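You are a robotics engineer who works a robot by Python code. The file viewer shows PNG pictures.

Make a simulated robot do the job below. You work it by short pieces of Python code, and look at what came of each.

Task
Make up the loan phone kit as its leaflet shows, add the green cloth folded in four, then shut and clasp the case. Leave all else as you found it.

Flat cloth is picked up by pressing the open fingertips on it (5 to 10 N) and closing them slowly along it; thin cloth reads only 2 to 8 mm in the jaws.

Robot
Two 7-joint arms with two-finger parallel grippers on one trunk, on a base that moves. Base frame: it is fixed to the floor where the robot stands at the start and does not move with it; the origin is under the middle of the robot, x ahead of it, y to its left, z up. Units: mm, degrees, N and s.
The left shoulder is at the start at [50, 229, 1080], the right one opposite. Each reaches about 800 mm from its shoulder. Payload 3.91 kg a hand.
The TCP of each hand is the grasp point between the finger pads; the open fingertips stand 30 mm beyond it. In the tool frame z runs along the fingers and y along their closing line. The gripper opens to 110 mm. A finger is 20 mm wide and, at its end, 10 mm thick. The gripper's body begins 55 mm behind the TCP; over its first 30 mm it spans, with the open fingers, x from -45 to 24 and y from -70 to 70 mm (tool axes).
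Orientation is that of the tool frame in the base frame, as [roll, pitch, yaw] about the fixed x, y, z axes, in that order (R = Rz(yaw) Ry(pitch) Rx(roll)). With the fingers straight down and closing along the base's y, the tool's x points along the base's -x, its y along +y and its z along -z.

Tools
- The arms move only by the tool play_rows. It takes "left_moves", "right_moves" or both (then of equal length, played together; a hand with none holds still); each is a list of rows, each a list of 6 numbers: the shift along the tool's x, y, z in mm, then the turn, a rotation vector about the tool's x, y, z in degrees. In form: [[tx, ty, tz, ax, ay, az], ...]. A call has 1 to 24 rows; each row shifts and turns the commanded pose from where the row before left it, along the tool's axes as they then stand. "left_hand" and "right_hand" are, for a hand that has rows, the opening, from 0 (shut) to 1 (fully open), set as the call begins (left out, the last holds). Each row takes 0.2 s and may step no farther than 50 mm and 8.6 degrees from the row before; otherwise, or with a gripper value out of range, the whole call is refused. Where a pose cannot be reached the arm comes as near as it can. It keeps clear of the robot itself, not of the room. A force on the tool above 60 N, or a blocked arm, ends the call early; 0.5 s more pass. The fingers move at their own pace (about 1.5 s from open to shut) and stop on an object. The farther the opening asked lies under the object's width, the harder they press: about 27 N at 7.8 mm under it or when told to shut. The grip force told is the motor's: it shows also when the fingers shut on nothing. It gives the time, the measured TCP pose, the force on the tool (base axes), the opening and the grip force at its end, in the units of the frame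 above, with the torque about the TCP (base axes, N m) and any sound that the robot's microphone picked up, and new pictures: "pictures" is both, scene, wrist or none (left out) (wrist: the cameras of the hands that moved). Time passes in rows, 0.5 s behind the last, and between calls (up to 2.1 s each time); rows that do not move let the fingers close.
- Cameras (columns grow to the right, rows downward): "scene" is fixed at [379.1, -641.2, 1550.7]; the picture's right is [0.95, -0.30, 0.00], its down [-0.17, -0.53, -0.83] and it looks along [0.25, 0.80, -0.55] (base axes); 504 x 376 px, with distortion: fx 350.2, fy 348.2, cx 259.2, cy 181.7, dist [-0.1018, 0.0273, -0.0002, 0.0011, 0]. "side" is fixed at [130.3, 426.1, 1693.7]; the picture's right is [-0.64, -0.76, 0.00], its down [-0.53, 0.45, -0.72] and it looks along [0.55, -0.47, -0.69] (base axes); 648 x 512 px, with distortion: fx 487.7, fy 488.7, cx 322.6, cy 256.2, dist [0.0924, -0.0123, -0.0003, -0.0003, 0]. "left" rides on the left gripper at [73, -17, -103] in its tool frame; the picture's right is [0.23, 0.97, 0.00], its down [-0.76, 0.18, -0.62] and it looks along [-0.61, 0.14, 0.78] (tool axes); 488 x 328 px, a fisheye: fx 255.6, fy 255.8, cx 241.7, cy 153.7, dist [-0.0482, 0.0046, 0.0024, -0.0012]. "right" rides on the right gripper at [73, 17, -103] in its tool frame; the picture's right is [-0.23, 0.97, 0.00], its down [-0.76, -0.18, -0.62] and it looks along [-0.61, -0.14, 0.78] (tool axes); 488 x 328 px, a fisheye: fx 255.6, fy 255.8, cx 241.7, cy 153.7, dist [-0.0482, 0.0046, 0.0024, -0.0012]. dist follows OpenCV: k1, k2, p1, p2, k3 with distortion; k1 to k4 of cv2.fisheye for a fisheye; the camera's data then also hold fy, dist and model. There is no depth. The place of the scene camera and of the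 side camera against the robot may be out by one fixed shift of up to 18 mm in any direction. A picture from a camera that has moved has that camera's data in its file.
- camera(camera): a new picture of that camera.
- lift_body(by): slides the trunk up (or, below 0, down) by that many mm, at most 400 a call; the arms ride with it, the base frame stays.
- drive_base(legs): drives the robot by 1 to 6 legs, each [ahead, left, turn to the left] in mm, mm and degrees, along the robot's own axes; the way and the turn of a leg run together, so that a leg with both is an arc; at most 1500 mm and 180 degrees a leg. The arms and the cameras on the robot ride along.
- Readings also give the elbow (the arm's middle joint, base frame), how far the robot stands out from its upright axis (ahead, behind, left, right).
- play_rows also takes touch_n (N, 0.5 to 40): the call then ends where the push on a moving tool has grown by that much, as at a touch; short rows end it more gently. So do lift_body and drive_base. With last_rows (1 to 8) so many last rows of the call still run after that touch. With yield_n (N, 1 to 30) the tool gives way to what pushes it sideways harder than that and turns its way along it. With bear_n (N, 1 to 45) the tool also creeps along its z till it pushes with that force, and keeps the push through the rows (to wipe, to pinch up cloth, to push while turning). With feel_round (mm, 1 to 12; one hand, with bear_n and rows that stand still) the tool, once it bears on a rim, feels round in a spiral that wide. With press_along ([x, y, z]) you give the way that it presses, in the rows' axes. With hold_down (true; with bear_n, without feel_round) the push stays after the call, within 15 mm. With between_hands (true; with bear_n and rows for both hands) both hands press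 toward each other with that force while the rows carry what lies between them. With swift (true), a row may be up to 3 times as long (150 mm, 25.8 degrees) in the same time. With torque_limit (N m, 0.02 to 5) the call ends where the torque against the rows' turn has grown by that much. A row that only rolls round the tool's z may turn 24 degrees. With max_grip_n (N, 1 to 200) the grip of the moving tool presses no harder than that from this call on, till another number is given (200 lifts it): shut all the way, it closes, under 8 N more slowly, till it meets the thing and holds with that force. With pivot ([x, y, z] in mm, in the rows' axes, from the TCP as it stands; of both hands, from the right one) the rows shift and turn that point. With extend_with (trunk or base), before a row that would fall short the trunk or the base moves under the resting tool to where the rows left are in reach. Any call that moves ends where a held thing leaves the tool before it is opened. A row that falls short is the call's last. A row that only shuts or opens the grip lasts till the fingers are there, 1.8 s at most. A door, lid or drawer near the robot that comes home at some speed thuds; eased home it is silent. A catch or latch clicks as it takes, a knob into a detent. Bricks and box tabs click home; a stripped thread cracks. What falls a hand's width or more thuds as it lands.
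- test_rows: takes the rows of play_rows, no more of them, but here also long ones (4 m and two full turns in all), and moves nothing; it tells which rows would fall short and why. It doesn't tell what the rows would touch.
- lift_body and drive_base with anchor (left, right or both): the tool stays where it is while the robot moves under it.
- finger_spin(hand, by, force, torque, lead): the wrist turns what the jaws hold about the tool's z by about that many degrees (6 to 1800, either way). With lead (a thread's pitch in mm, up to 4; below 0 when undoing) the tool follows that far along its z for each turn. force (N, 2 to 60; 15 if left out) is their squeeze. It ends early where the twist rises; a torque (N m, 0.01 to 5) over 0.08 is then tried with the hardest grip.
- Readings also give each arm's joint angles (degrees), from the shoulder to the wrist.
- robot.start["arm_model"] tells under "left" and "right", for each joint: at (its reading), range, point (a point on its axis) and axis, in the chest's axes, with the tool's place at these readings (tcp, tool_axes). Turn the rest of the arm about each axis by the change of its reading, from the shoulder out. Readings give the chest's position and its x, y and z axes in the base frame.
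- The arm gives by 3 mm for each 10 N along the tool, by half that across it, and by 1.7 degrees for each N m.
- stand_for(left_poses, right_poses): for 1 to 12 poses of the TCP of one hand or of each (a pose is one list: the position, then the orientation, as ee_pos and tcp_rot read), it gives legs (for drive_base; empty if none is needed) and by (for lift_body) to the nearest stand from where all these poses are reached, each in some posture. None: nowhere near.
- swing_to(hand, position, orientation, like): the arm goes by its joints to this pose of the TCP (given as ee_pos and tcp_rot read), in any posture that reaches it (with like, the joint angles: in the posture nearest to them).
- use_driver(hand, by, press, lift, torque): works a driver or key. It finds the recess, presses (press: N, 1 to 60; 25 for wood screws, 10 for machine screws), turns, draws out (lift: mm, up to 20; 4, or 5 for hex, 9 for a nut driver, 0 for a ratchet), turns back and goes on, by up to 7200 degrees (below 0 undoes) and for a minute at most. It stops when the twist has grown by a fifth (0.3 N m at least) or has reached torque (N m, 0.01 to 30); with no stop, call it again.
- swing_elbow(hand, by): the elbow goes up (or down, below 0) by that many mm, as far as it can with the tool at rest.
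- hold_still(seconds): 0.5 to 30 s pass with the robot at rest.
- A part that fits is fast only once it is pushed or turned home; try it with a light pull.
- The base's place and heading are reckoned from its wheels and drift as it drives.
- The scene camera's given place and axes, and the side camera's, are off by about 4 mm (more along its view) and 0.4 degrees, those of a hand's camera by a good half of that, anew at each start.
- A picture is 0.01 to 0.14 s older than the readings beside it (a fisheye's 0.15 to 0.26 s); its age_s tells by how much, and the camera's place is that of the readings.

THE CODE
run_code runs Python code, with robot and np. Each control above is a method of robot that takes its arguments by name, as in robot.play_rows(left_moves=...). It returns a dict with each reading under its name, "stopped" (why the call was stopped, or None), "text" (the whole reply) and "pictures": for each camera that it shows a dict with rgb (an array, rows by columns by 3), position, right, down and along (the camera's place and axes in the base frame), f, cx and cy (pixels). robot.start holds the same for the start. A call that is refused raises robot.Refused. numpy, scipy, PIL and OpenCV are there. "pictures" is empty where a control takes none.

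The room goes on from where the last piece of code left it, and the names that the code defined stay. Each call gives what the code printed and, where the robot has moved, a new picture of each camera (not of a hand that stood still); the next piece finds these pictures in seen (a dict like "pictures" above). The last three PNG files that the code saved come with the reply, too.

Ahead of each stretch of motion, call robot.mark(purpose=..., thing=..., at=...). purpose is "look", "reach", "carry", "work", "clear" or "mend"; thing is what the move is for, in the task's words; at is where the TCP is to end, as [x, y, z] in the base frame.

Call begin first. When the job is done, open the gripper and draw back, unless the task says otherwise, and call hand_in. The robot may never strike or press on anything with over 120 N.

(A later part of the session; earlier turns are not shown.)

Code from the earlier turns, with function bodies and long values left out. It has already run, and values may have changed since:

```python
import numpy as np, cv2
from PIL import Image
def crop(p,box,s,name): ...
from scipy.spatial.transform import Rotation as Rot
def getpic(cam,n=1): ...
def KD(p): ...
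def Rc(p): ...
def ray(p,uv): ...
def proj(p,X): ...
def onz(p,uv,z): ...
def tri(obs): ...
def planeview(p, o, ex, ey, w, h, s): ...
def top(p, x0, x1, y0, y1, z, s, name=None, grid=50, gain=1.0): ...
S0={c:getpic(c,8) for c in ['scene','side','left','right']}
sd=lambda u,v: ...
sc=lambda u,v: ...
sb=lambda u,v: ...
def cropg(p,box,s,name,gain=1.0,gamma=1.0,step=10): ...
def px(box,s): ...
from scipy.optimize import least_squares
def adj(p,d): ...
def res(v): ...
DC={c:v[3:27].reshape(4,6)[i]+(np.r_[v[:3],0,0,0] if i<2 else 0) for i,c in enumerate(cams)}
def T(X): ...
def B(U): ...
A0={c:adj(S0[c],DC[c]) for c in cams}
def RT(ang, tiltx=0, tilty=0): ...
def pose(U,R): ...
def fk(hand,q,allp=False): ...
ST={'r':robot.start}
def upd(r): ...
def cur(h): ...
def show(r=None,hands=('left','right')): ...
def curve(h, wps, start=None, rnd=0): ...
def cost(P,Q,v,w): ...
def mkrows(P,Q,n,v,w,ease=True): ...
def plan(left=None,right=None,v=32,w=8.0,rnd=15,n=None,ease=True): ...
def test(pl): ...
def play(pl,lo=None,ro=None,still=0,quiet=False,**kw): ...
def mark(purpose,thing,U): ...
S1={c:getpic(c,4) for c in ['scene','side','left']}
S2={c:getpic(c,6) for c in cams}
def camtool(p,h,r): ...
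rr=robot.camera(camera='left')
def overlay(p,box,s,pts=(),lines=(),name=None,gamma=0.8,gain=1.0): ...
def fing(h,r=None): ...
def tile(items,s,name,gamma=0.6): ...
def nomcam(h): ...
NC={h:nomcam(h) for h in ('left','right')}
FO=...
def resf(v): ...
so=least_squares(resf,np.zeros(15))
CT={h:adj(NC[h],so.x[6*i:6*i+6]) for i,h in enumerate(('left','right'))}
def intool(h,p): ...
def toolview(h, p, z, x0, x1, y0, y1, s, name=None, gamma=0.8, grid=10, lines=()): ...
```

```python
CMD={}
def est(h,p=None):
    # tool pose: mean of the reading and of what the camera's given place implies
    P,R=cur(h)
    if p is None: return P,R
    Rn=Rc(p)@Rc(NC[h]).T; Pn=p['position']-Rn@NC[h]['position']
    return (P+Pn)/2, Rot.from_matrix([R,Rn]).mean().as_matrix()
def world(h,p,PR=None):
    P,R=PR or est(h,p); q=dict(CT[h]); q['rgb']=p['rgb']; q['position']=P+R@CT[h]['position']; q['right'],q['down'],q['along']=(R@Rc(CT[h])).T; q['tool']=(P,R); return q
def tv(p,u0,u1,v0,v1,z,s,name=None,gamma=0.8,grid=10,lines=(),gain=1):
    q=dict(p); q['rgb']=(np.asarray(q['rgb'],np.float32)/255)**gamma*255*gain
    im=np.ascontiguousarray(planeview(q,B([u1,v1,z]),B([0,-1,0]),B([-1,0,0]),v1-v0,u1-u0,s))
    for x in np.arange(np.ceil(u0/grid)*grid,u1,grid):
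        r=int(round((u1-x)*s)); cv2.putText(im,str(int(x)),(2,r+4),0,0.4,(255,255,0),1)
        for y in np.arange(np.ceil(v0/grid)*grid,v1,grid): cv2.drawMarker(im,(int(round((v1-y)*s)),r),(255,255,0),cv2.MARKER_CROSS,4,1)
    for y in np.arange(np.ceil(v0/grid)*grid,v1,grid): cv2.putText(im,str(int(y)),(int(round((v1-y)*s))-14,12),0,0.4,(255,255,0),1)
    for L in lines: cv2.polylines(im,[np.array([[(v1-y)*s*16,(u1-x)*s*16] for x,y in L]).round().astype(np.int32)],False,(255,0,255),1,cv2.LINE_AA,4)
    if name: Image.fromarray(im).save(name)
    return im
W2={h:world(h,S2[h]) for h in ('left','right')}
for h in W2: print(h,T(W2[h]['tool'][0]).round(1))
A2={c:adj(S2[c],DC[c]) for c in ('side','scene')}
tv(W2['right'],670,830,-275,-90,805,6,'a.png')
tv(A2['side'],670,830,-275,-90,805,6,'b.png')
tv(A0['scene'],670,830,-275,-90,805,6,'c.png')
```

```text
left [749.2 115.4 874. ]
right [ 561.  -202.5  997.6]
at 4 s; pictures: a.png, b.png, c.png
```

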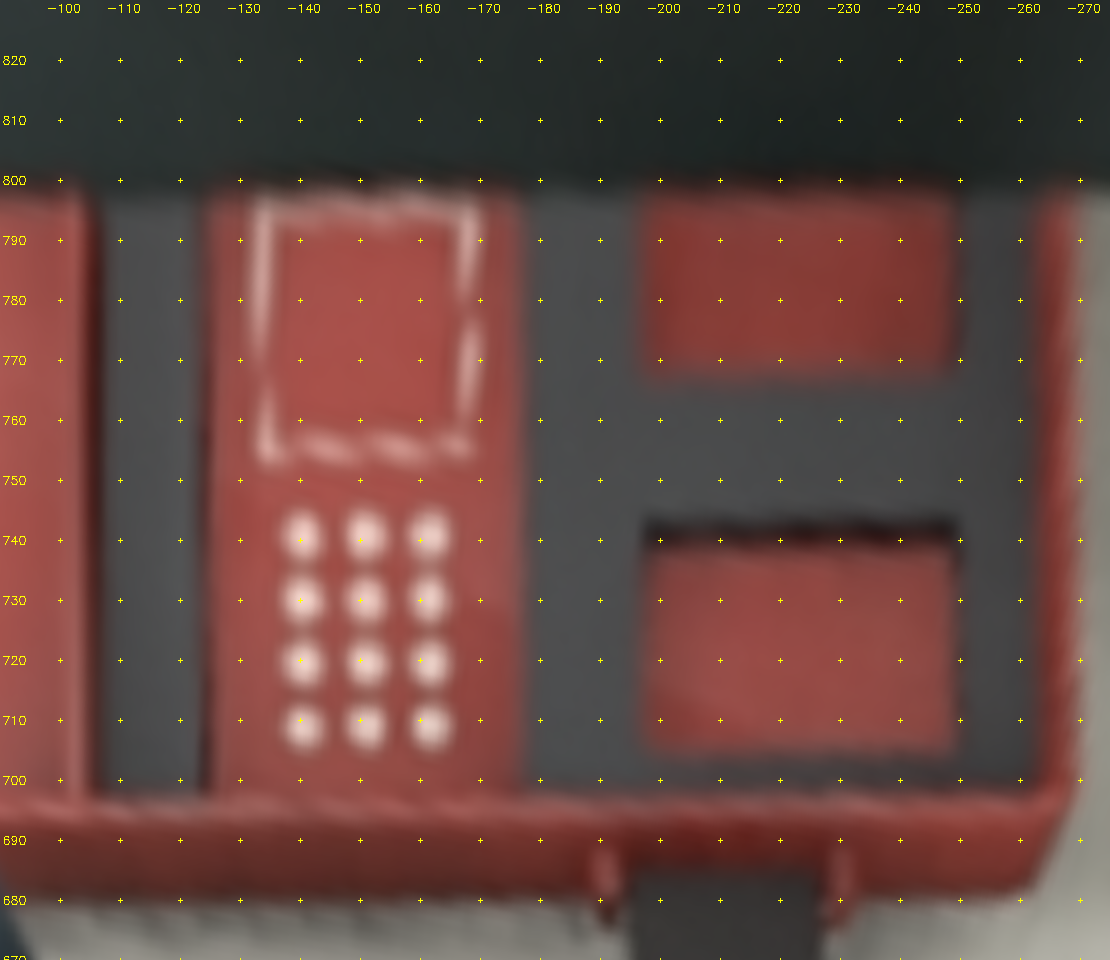

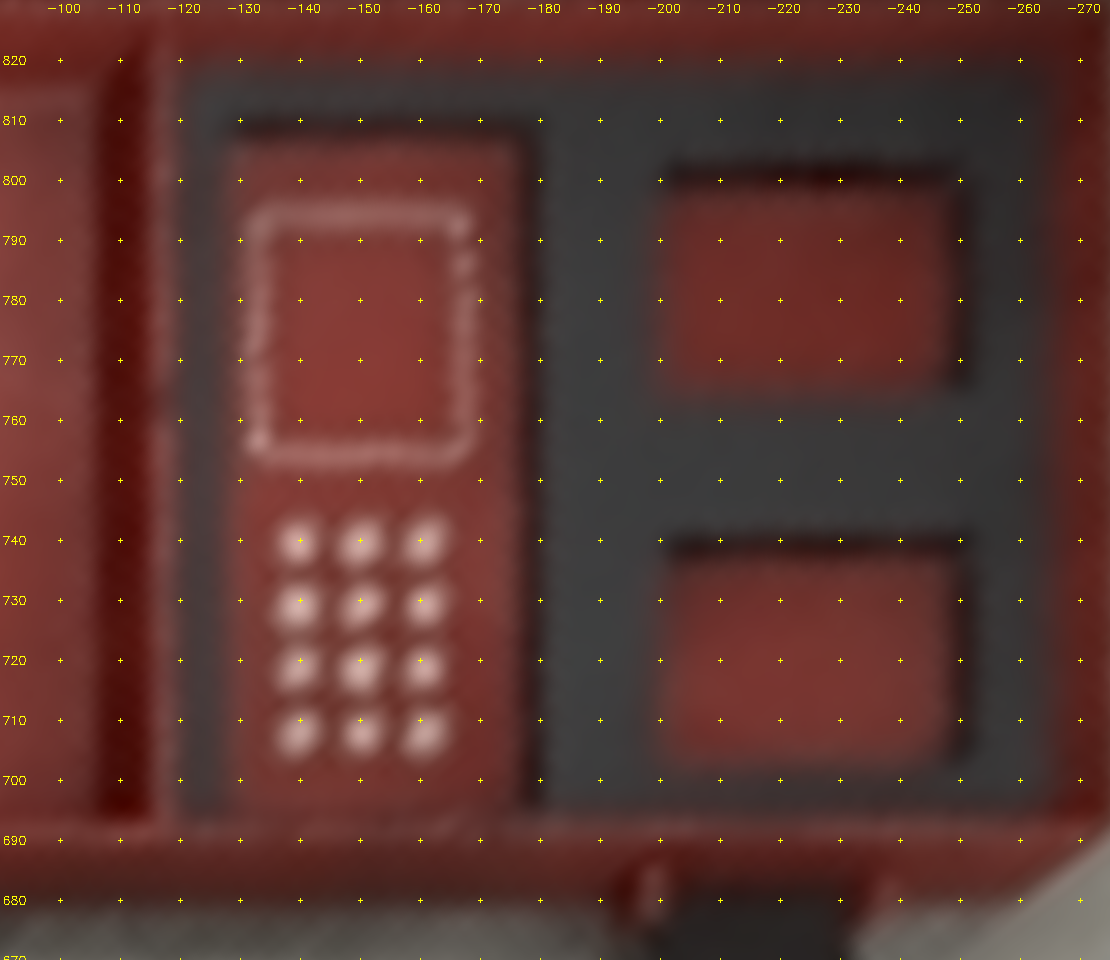

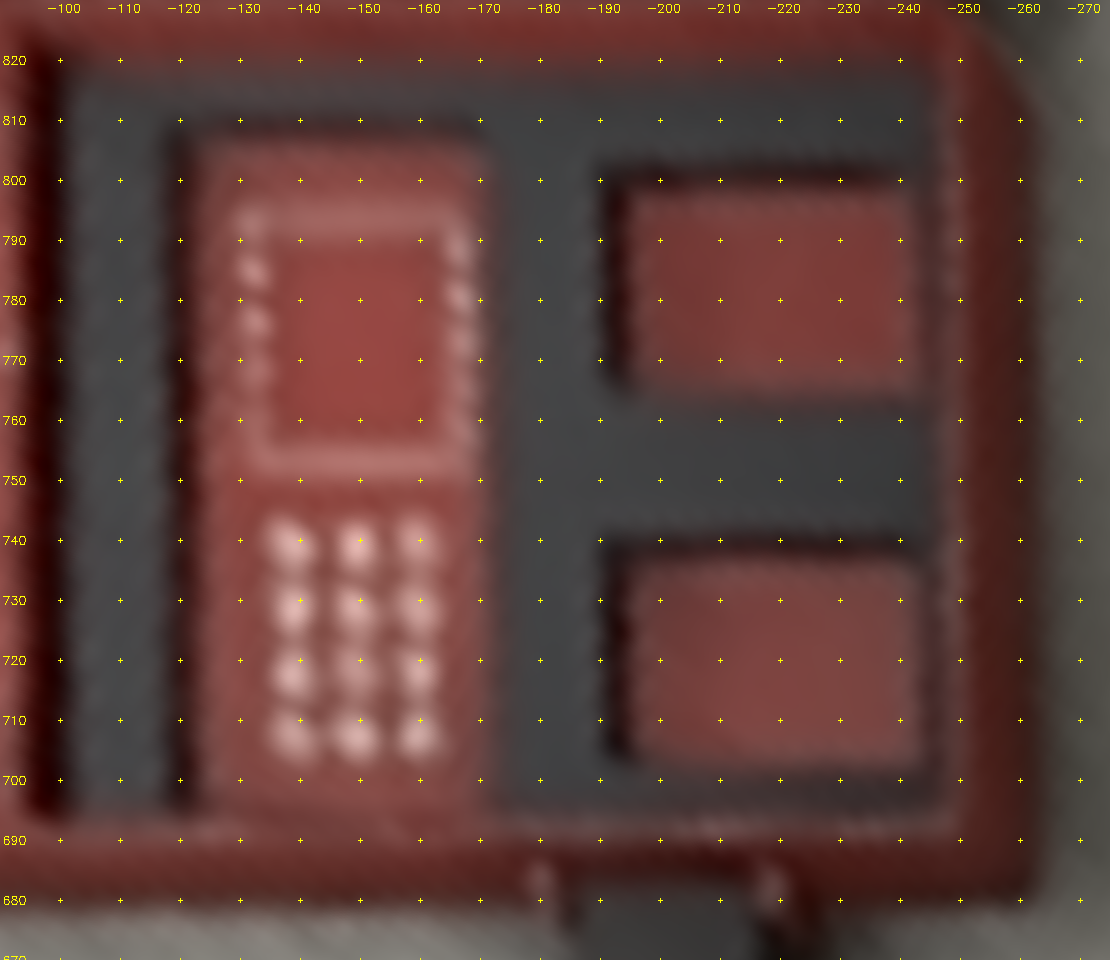

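```python
CMD={h:W2[h]['tool'] for h in W2}
def cur(h): return CMD[h][0].copy(),CMD[h][1].copy()
def reading(h,r=None):
    r=r or ST['r']; return np.array(r[h+'_ee_pos'],float),Rot.from_euler('xyz',r[h+'_tcp_rot'],degrees=True).as_matrix()
def est(h,p=None):
    P,R=reading(h)
    if p is None: return P,R
    Rn=Rc(p)@Rc(NC[h]).T; Pn=p['position']-Rn@NC[h]['position']
    return (P+Pn)/2, Rot.from_matrix([R,Rn]).mean().as_matrix()
def ang(R): x=T(R[:,0]); return float(np.degrees(np.arctan2(x[1],x[0])))
def integ(h,rows):
    P,R=cur(h)
    for w in rows: P=P+R@np.array(w[:3]); R=R@Rot.from_rotvec(np.radians(w[3:])).as_matrix()
    CMD[h]=(P,R)
def diff(h,p=None):
    P,R=est(h,p); Pc,Rcm=cur(h)
    return T(P-Pc).round(1), T(np.degrees(Rot.from_matrix(R@Rcm.T).as_rotvec())).round(2)
def play(pl,lo=None,ro=None,still=0,quiet=False,**kw):
    pl={k:v+[[0]*6]*still for k,v in pl.items()}
    n=len(next(iter(pl.values()))); i=0
    while i<n:
        a={k:v[i:i+24] for k,v in pl.items()}
        if i==0 and lo is not None: a['left_hand']=float(np.clip(lo/110,0,1))
        if i==0 and ro is not None: a['right_hand']=float(np.clip(ro/110,0,1))
        r=upd(robot.play_rows(**a,**kw))
        for k in pl:
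            h=k[:-6]
            if r['stopped'] or kw.get('bear_n') or kw.get('yield_n') or kw.get('pivot'): CMD[h]=reading(h)
            else: integ(h,pl[k][i:i+24])
        i+=24
        if r['stopped']: break
    if not quiet:
        show(r,[k[:-6] for k in pl])
        for k in pl: print('  cmd',k[:-6],T(CMD[k[:-6]][0]).round(1),round(ang(CMD[k[:-6]][1]),2),'meas-cmd',*diff(k[:-6]))
    return r
def grip(h,o,**kw):
    return play({h+'_moves':[[0]*6]},**{('lo' if h=='left' else 'ro'):o},**kw)
def look(h,n=5):
    p=getpic(h,n); print(h,'est-cmd',*diff(h,p)); q=world(h,p,cur(h)); q['raw']=p; q['est']=est(h,p); return q
P,R=cur('left'); print(T(P),ang(R),T(R[:,2]))
G=T(P+R@np.array([-60,4.4,0])); G[2]=836.3; aG=ang(R)-0.3; print(G,aG)
pl=plan(left=[([G[0],G[1],858],RT(aG)),(G,None)],v=22,rnd=10); test(pl)
mark('reach','phone front shell',G)
r=play(pl,lo=60)
L3=look('left')
toolview('left',L3,836.3-811,-45,70,-45,45,9,'a.png')
```

```text
[749.23790329 115.39640166 873.99536628] 133.46701518607242 [-0.00307592 -0.00107169 -0.9999947 ]
[793.70744266  74.87713029 836.3       ] 133.1670151860724
left_moves 5
every row is in reach
t 5.4 stopped None | base [173.3, -63.7, 9.8] chest [174.7, -59.0, 1080.8]
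left T [794.   76.1 837.2] ang 133.5 z [-0.004 -0.001 -1.   ] F [ 0.5 -0.2  0.6] M [-0.   -0.01  0.  ] open 60.0 grip 0.0 q [80.9, 11.7, -78.0, 37.8, 76.7, -89.1, -21.4]
  >> left joints allow a turn about the tool's z of: [150.0, -190.0]
  cmd left [793.7  74.9 836.3] 133.17 meas-cmd [0.3 1.2 0.9] [-0.07  0.22  0.33]
left est-cmd [0.3 0.1 0. ] [-0.11  0.12  0.27]
at 5 s; pictures: scene, left, side, a.png
```

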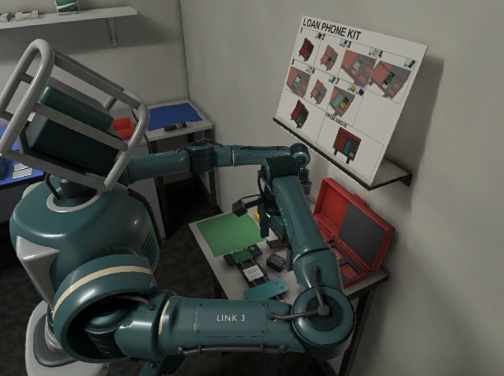

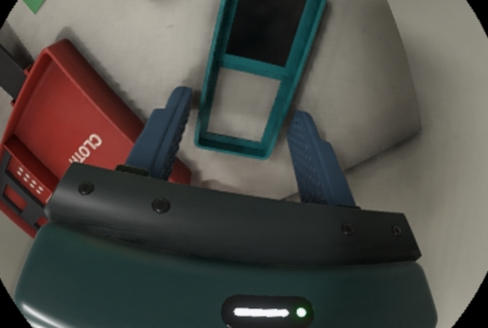

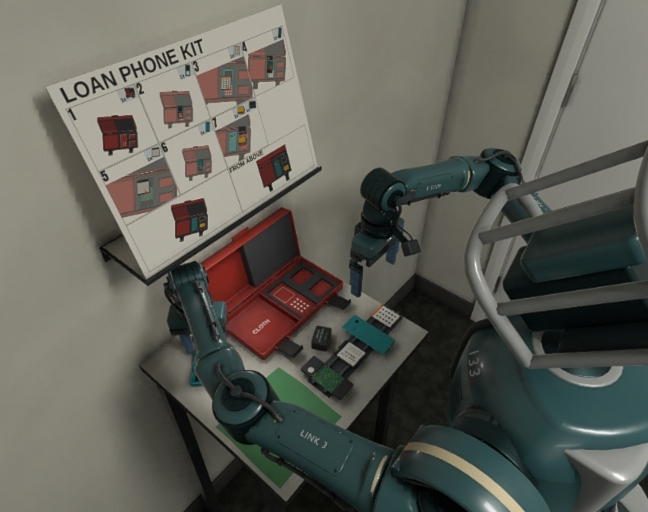

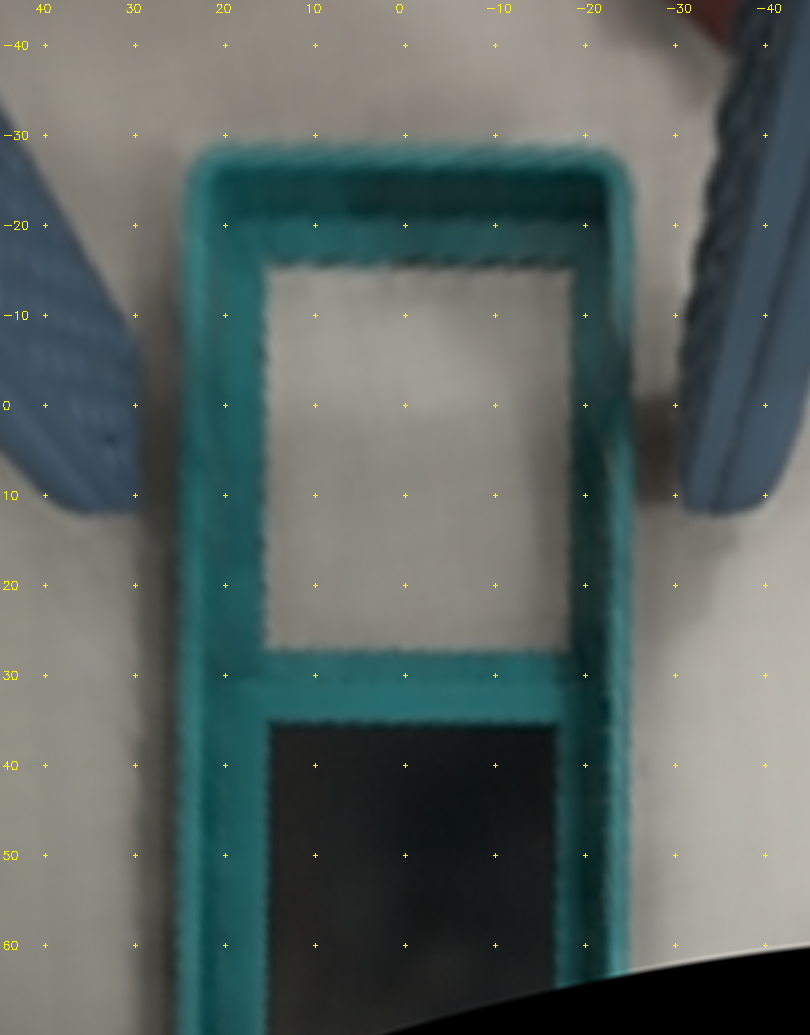

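```python
r=grip('left',0,max_grip_n=15)
L4=look('left')
toolview('left',L4,836.3-811,-45,70,-45,45,9,'a.png')
H=np.array([722,-150.8,858])
wp=[([790,72,866],RT(aG-3)),([738,10,872],RT(80)),([720,-100,868],RT(14)),(H+[0,0,4],RT(0)),(H,None)]
pl=plan(left=wp,v=30,w=8,rnd=18); test(pl)
```

```text
t 6.5 stopped None | base [173.3, -63.7, 9.8] chest [174.8, -59.0, 1080.8]
left T [794.1  76.3 837.3] ang 133.0 z [-0.002  0.    -1.   ] F [ 0.6 -0.1  0.6] M [0.04 0.01 0.01] open 49.3 grip 13.2 q [80.9, 11.8, -77.9, 37.8, 76.7, -89.1, -21.8]
  >> left joints allow a turn about the tool's z of: [150.0, -190.0]
  cmd left [793.7  74.9 836.3] 133.17 meas-cmd [0.4 1.4 1. ] [ 0.    0.14 -0.17]
left est-cmd [1.  0.9 0.7] [-0.12  0.07 -0.12]
left_moves 19
every row is in reach
at 7 s; pictures: scene, left, side, a.png
```

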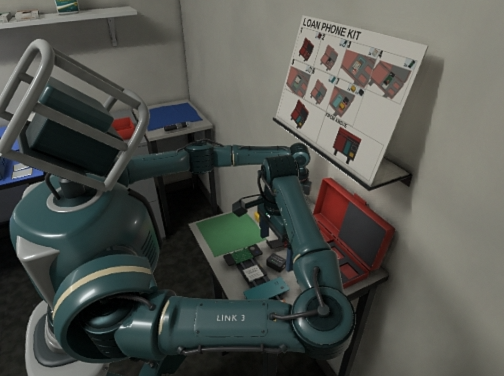

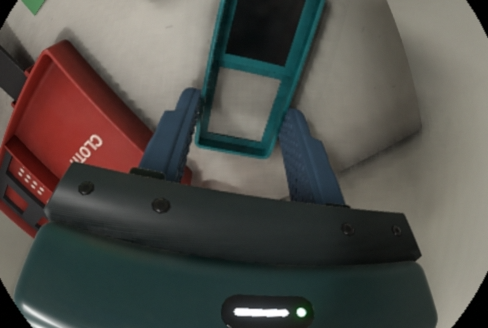

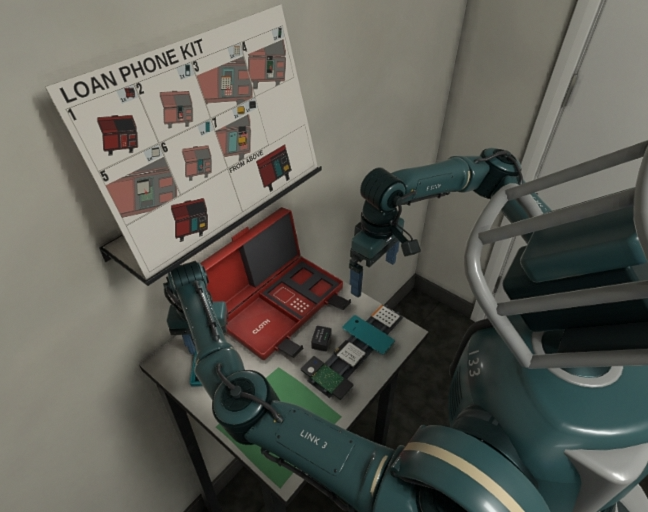

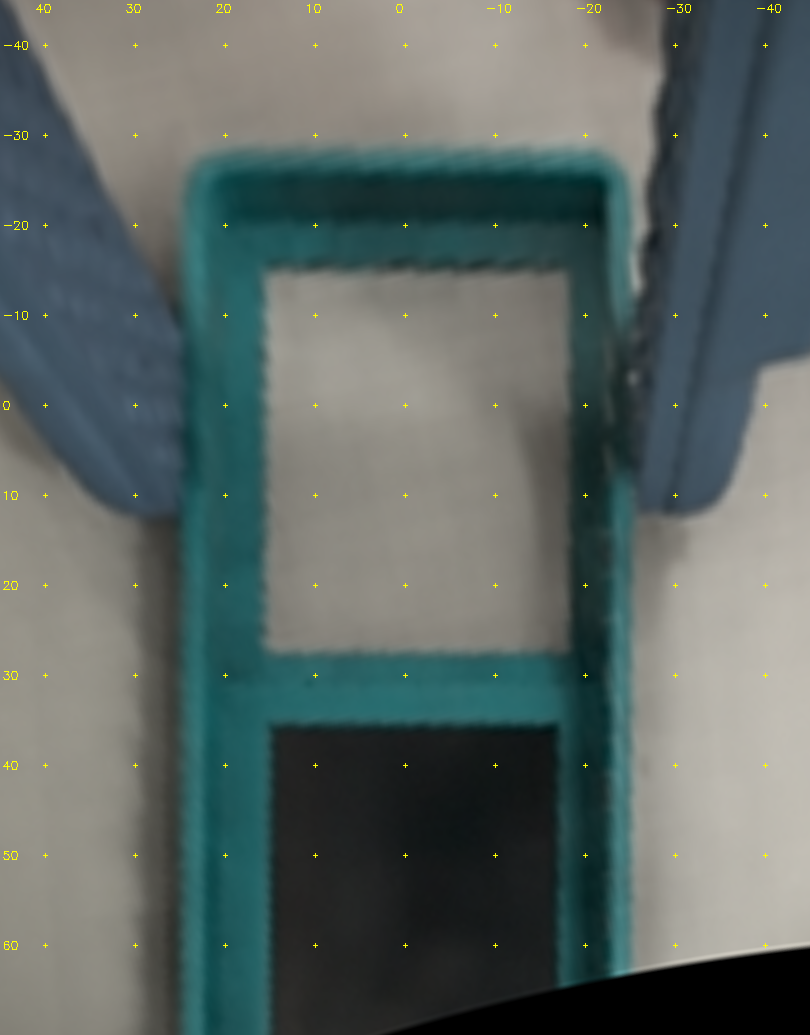

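```python
mark('carry','phone front shell',H)
r=play(pl)
L5=look('left'); R5=look('right')
tv(L5,660,800,-260,-70,809.5,6,'a.png')
tv(R5,670,830,-275,-90,809.5,6,'b.png')
toolview('left',L5,836.3-811,-45,70,-45,45,9,'c.png')
```

```text
t 10.8 stopped None | base [173.3, -63.7, 9.8] chest [172.9, -58.8, 1083.0]
left T [ 722.6 -150.   858.7] ang 0.1 z [ 0.    -0.002 -1.   ] F [ 0.8  0.3 -0.6] M [-0.01 -0.05  0.  ] open 49.2 grip 12.8 q [83.5, -11.1, -82.7, 38.2, 79.4, -90.1, -131.3]
  >> left joints allow a turn about the tool's z of: [40.0, -300.0]
  cmd left [ 722.  -150.8  858. ] 0.0 meas-cmd [0.6 0.8 0.7] [-0.1  0.   0.1]
left est-cmd [ 0.4  0.4 -0.5] [-0.1   0.01  0.04]
right est-cmd [ 0.4 -0.2  0.2] [-0.   -0.01  0.01]
at 11 s; pictures: scene, left, side, a.png, b.png, c.png
```

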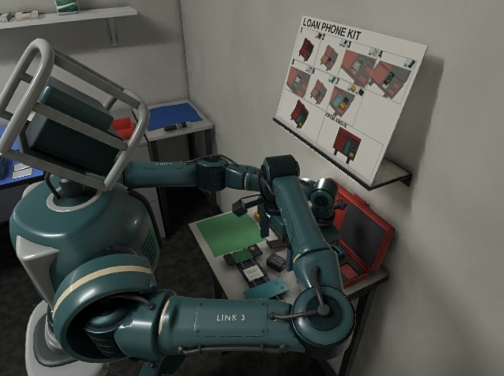

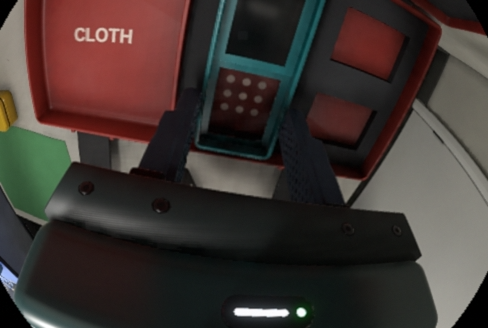

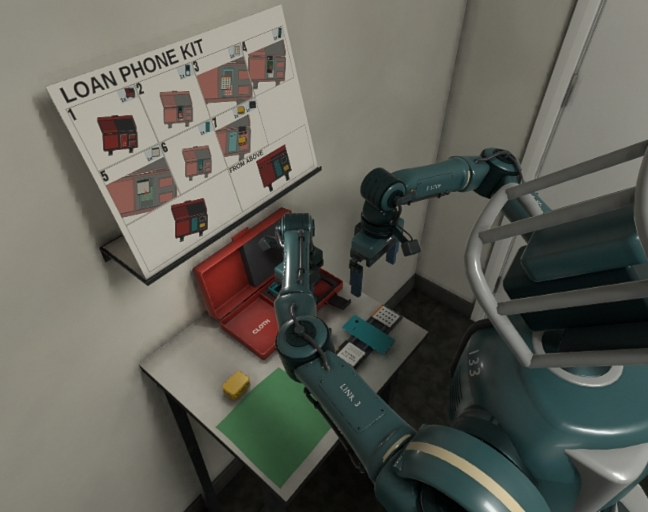

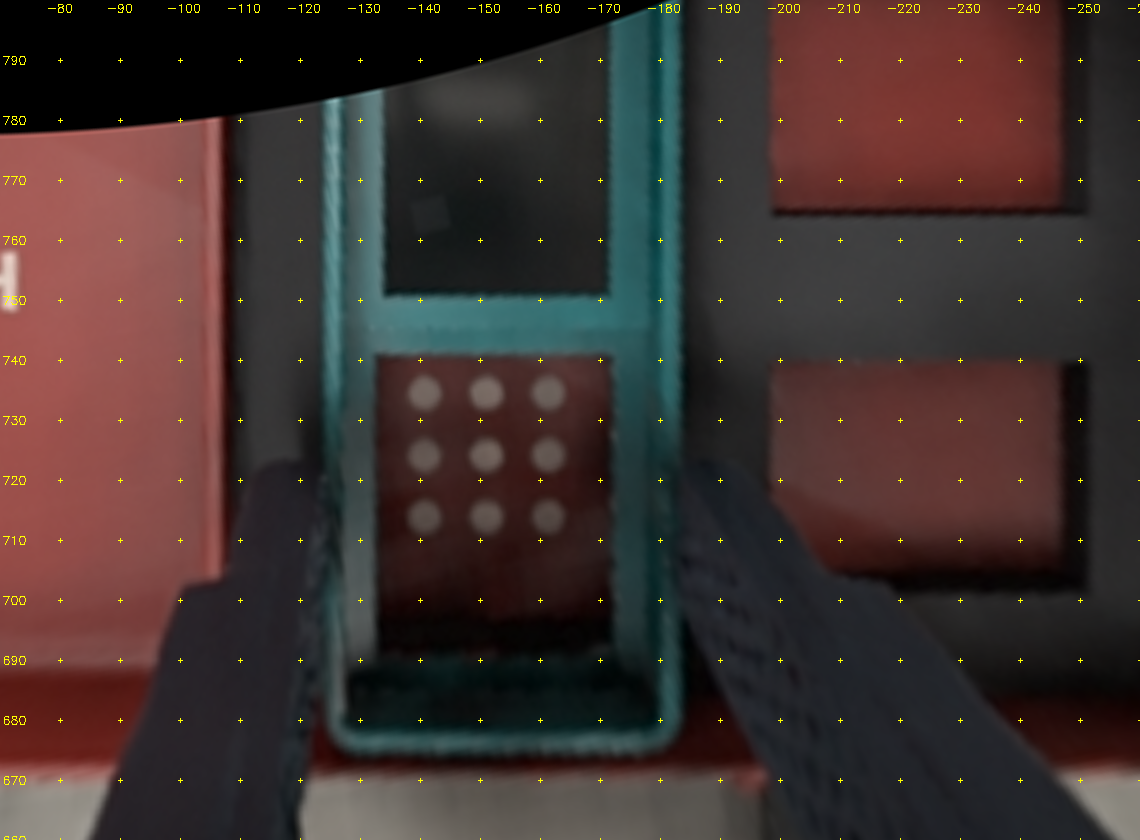

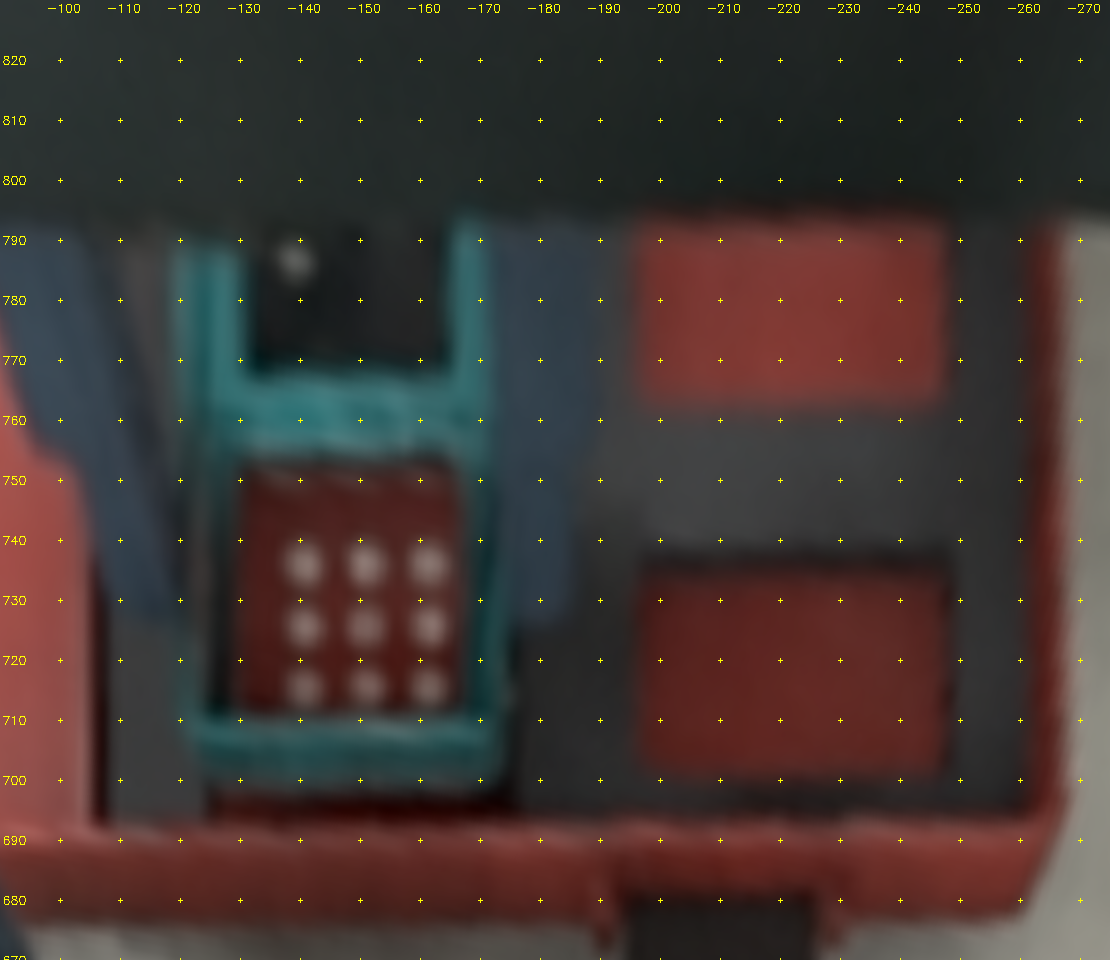

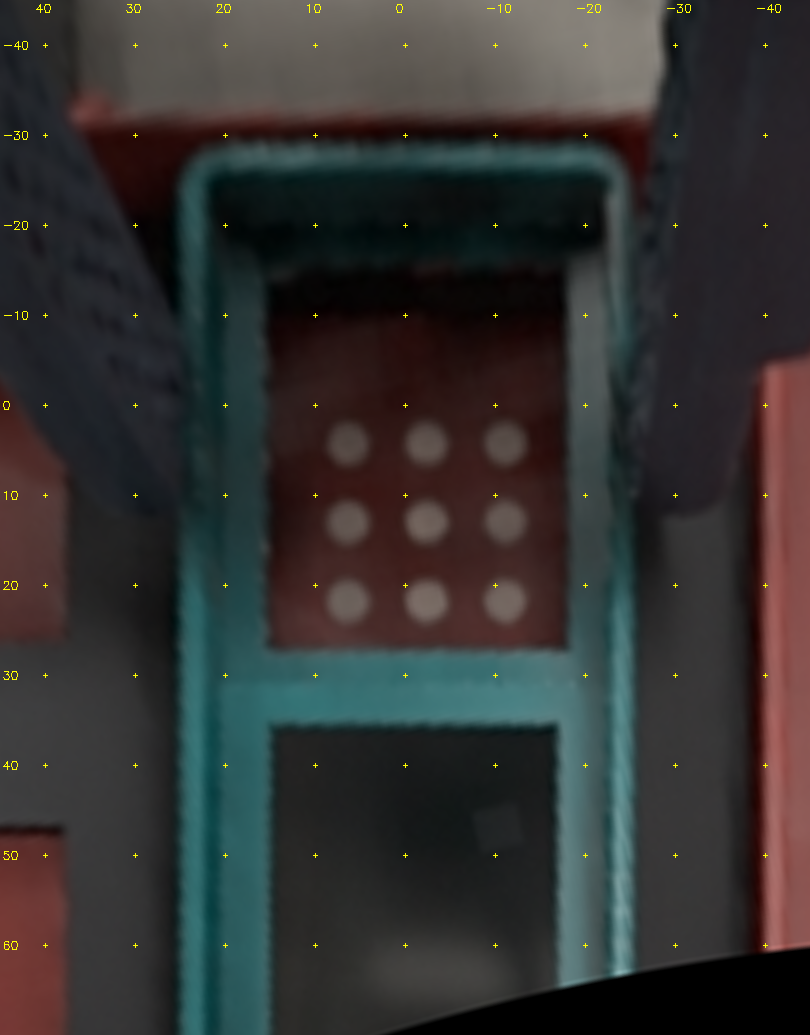

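```python
Pp=np.array([723.6,-152.1,838.0])
mark('carry','phone front shell',Pp)
def rowsto(h,pts):
    # one row to each (U,R)
    P,R=cur(h); rows=[]
    for U,Rn in pts:
        Rn=R if Rn is None else Rn; Pn=B(U)
        rows.append([round(float(x),3) for x in np.r_[R.T@(Pn-P),np.degrees(Rot.from_matrix(R.T@Rn).as_rotvec())]]); P,R=Pn,Rn
    return {h+'_moves':rows}
pl=rowsto('left',[([723.2,-151.8,853],RT(0))]+[([Pp[0],Pp[1],z],None) for z in (849,846,844,842.5,841,840,839,838)])
r=play(pl,touch_n=2.5)
L6=look('left')
toolview('left',L6,836.3-811,-45,70,-45,45,9,'c.png')
R6=look('right'); tv(R6,670,830,-275,-90,809.5,6,'b.png')
```

```text
t 12.1 stopped stopped in row 4 (left hand): the force on the tool changed by as much as was asked; the commanded pose now lies on the row's line, as far along as the tool got | base [173.3, -63.7, 9.8] chest [172.8, -58.8, 1082.9]
left T [ 723.9 -154.7  847.6] ang 0.2 z [-0.002 -0.003 -1.   ] F [-0.9  0.5  0.7] M [-0.02  0.    0.05] open 49.2 grip 12.9 q [82.6, -12.2, -82.8, 35.9, 78.8, -89.1, -132.2]
  >> left joints allow a turn about the tool's z of: [40.0, -310.0]
  >> stopped in row 4 (left hand): the force on the tool changed by as much as was asked; the commanded pose now lies on the row's line, as far along as the tool got
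  cmd left [ 723.9 -154.7  847.6] 0.2 meas-cmd [0. 0. 0.] [0. 0. 0.]
left est-cmd [-0.   1.1  0.1] [-0.01 -0.   -0.05]
right est-cmd [ 0.4 -0.3  0.1] [-0.   -0.01  0.  ]
at 12 s; pictures: scene, left, side, c.png, b.png
```

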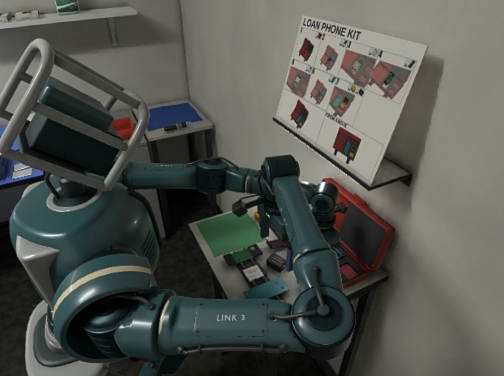

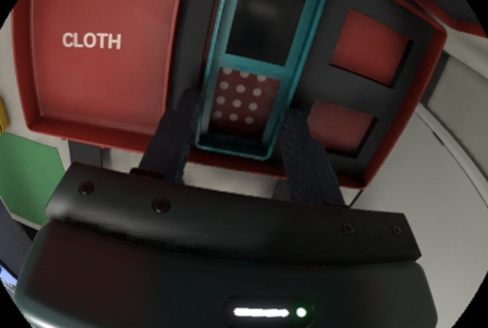

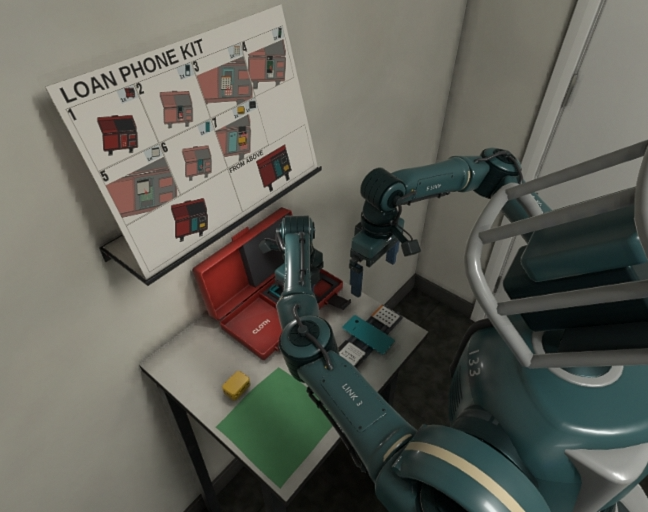

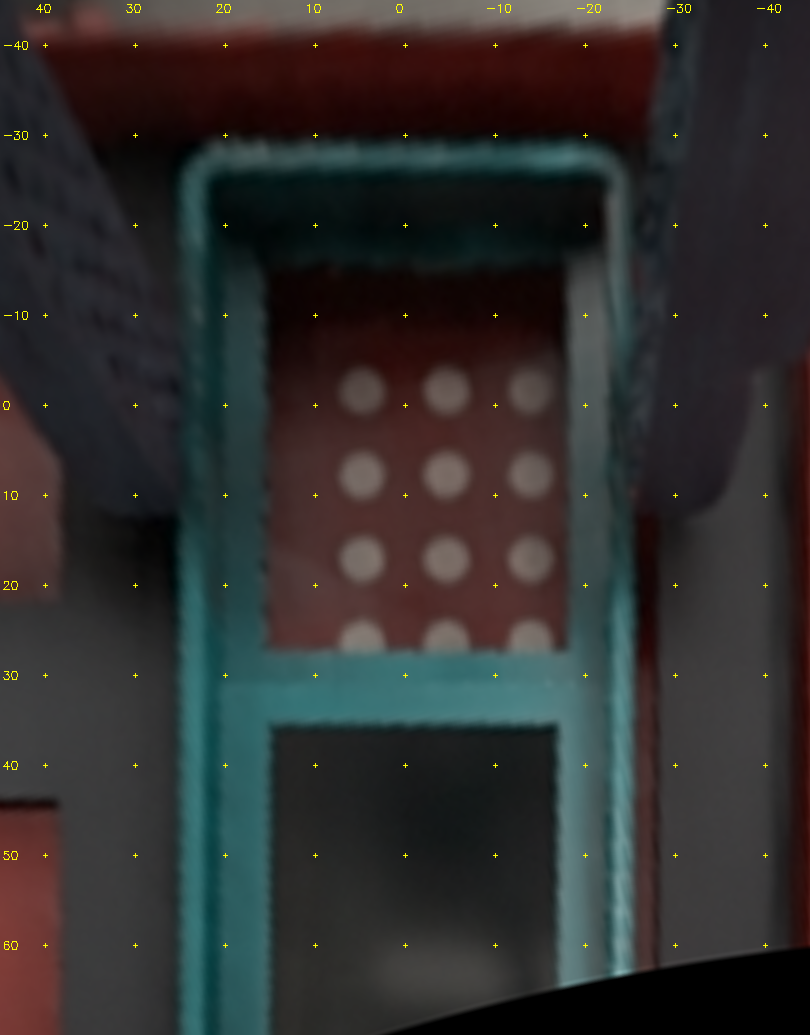

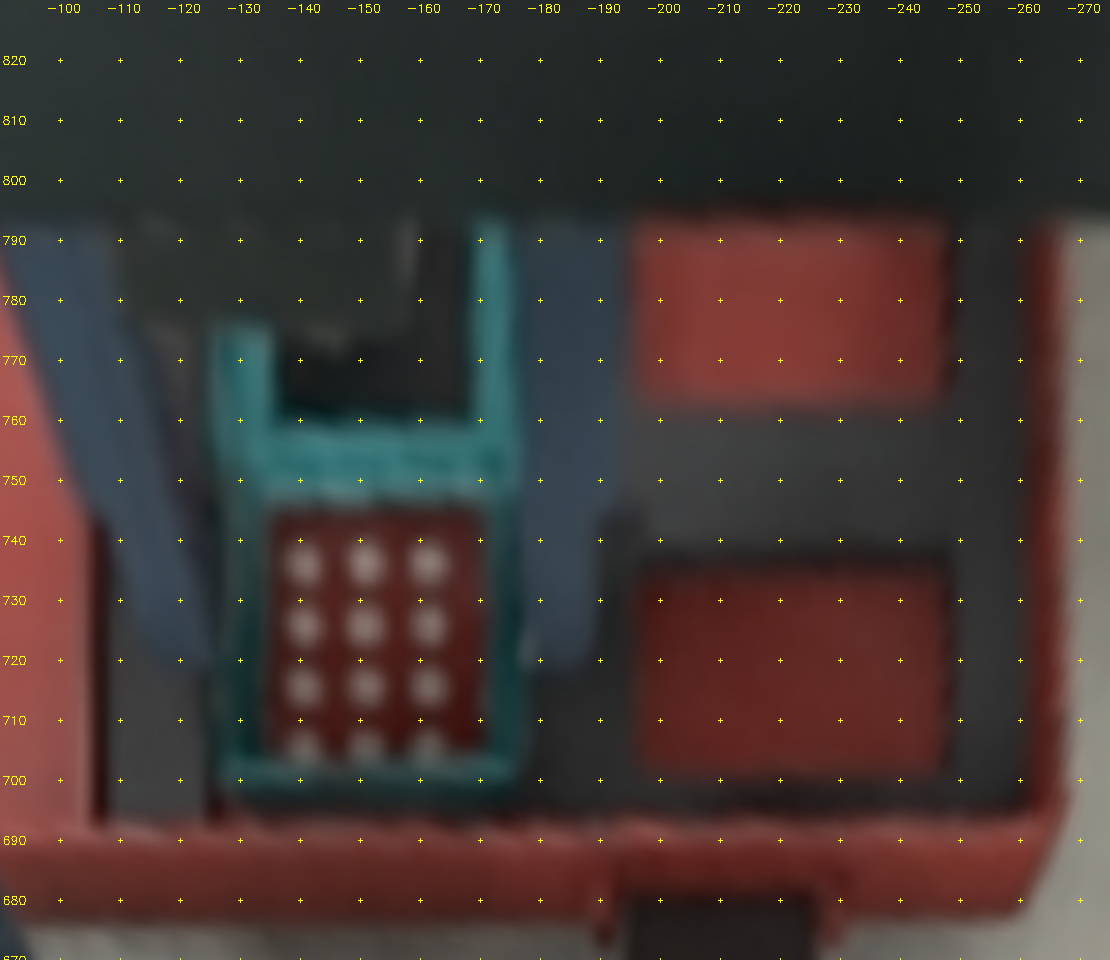

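```python
print(r['text'])
def vplane(p,u,v0,v1,z0,z1,s,name=None,gamma=0.6,grid=10,gain=1):
    q=dict(p); q['rgb']=(np.asarray(q['rgb'],np.float32)/255)**gamma*255*gain
    im=np.ascontiguousarray(planeview(q,B([u,v1,z1]),B([0,-1,0]),[0,0,-1],v1-v0,z1-z0,s))
    for x in np.arange(np.ceil(z0/grid)*grid,z1,grid):
        r=int(round((z1-x)*s)); cv2.putText(im,str(int(x)),(2,r+4),0,0.4,(255,255,0),1)
        for y in np.arange(np.ceil(v0/grid)*grid,v1,grid): cv2.drawMarker(im,(int(round((v1-y)*s)),r),(255,255,0),cv2.MARKER_CROSS,4,1)
    for y in np.arange(np.ceil(v0/grid)*grid,v1,grid): cv2.putText(im,str(int(y)),(int(round((v1-y)*s))-14,12),0,0.4,(255,255,0),1)
    if name: Image.fromarray(im).save(name)
    return im
R6=look('right',12); L6=look('left',12)
vplane(R6,712.5,-210,-80,790,900,8,'a.png',gamma=0.5)
cropg(L6,(110,20,370,200),5,'b.png',gamma=0.45)
```

```text
time_s: 12.1
left_ee_pos: [739.7, -29.2, 847.6]
left_tcp_rot: [179.8, 0.1, 10.0]
left_ft_force: [-1.0, 0.3, 0.7]
left_torque: [-0.02, 0.0, 0.05]
left_opening: 49.2
left_gripper_force: 12.9
left_joint angles: [82.6, -12.2, -82.8, 35.9, 78.8, -89.1, -132.2]
left_elbow: [489.3, 141.8, 1047.5]
right_ee_pos: [587.5, -103.9, 997.5]
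right_tcp_rot: [180.0, 0.0, -170.2]
right_ft_force: [0.2, 0.4, 0.0]
right_torque: [0.03, 0.01, -0.01]
right_opening: 110.1
right_gripper_force: 0.1
right_joint angles: [95.9, 35.3, -77.0, 109.8, -79.7, 103.7, -103.7]
right_elbow: [544.6, -389.2, 1114.2]
left joints allow a turn about the tool's z of: [40.0, -310.0]
trunk travel left (down, up): [-302.0, 201.0]
robot x, y, heading: [173.3, -63.7, 9.8]
stands out: [663.0, 295.0, 295.0, 456.0]
chest position: [172.8, -58.8, 1082.9]
chest axes: [[0.9854, 0.1704, 0.0001], [-0.1704, 0.9854, 0.0], [-0.0001, 0.0, 1.0]]
stopped in row 4 (left hand): the force on the tool changed by as much as was asked; the commanded pose now lies on the row's line, as far along as the tool got
right est-cmd [ 0.4 -0.3  0.1] [-0.   -0.01  0.  ]
left est-cmd [-0.   1.1  0.1] [-0.01 -0.   -0.05]
at 12 s; pictures: a.png, b.png
```

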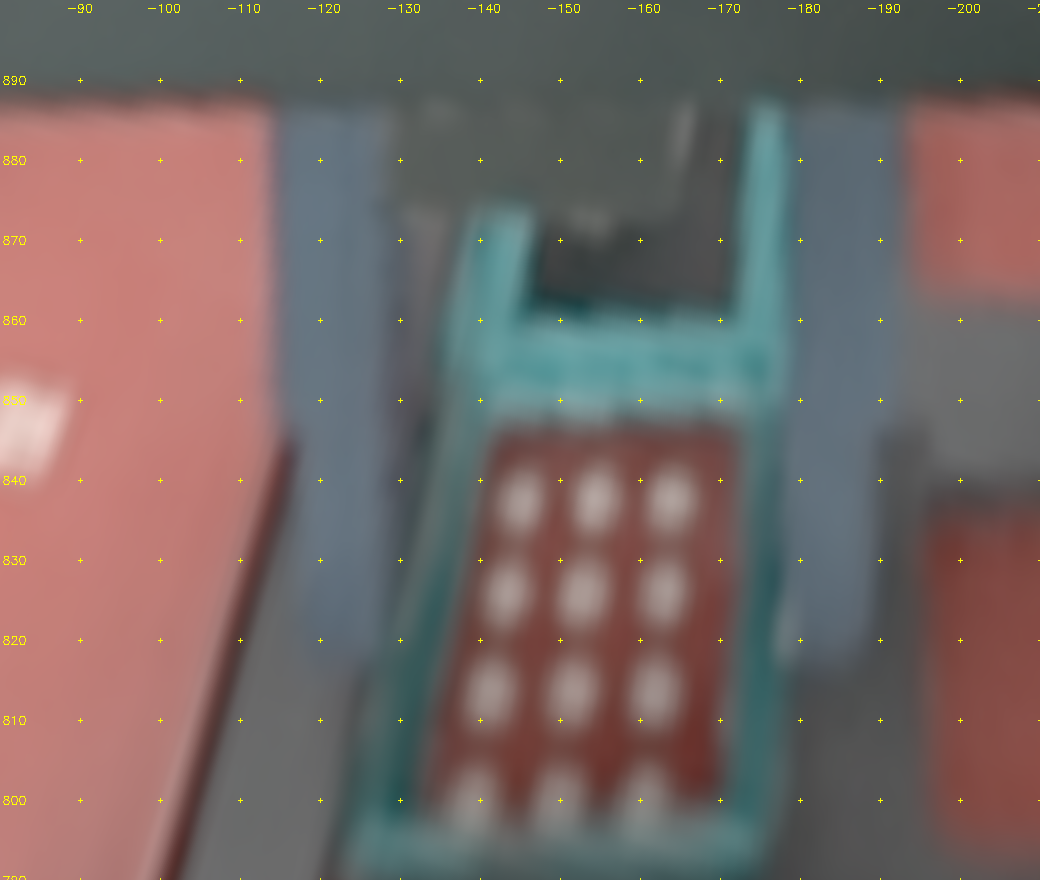

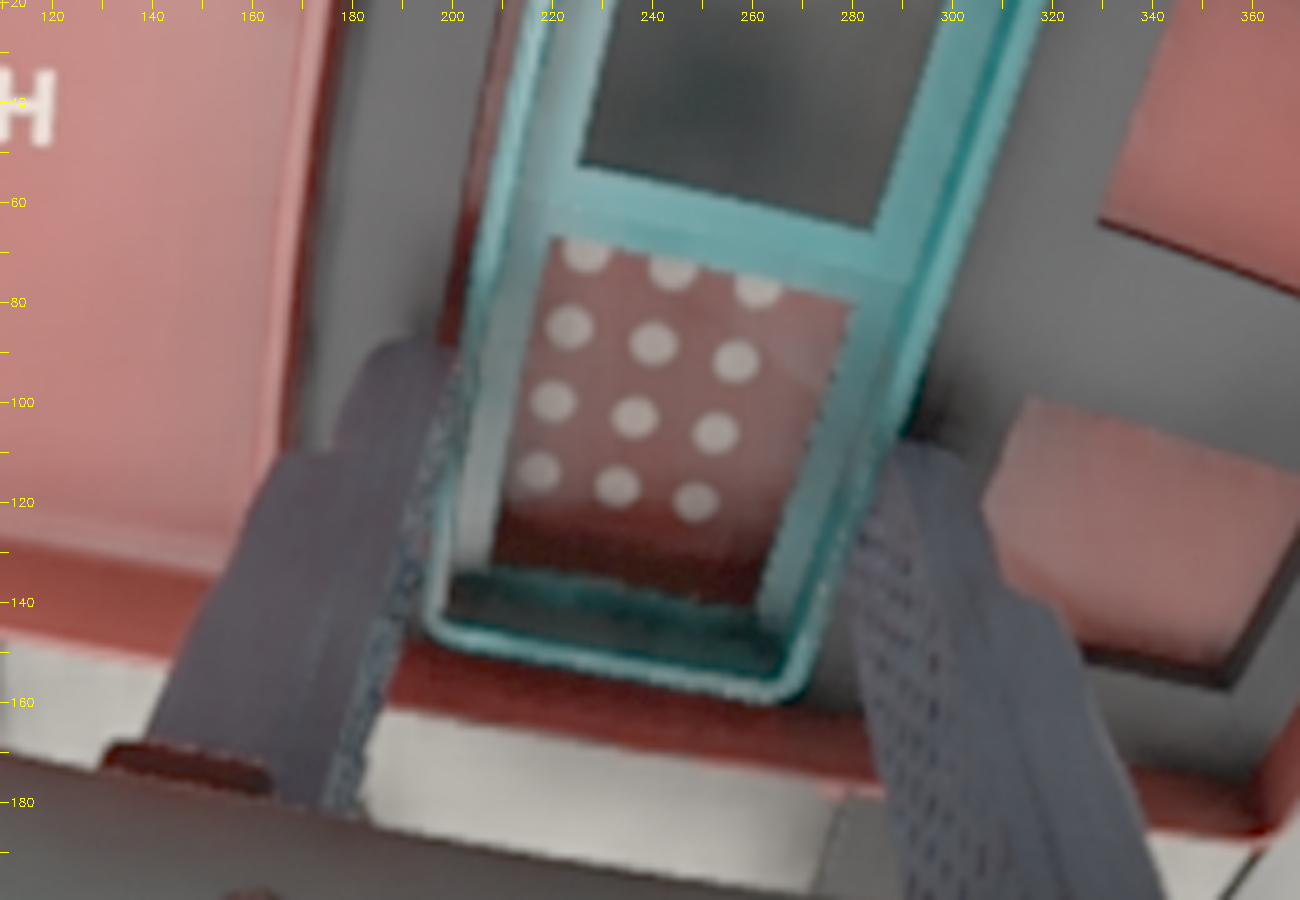

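```python
CMD['left']=L6['est']
U=T(cur('left')[0])
mark('carry','phone front shell',U+[0.7,2.7,-8.5])
r=play(rowsto('left',[(U+[0.7,2.7,0],None)]))
L7=look('left')
toolview('left',L7,836.3-811,-45,70,-45,45,9,'c.png',gamma=0.55)
```

```text
t 12.6 stopped None | base [173.3, -63.7, 9.8] chest [172.9, -58.6, 1083.0]
left T [ 723.9 -150.3  848.4] ang 0.1 z [ 0.    -0.002 -1.   ] F [-0.4 -0.9  0. ] M [0.01 0.03 0.02] open 49.2 grip 13.4 q [82.5, -11.5, -82.8, 36.8, 78.8, -89.2, -132.1]
  >> left joints allow a turn about the tool's z of: [40.0, -310.0]
  cmd left [ 724.6 -150.9  847.7] 0.15 meas-cmd [-0.7  0.6  0.7] [ 0.11 -0.1  -0.05]
left est-cmd [-0.4  0.8  0.5] [ 0.05 -0.11 -0.04]
at 13 s; pictures: scene, left, side, c.png
```

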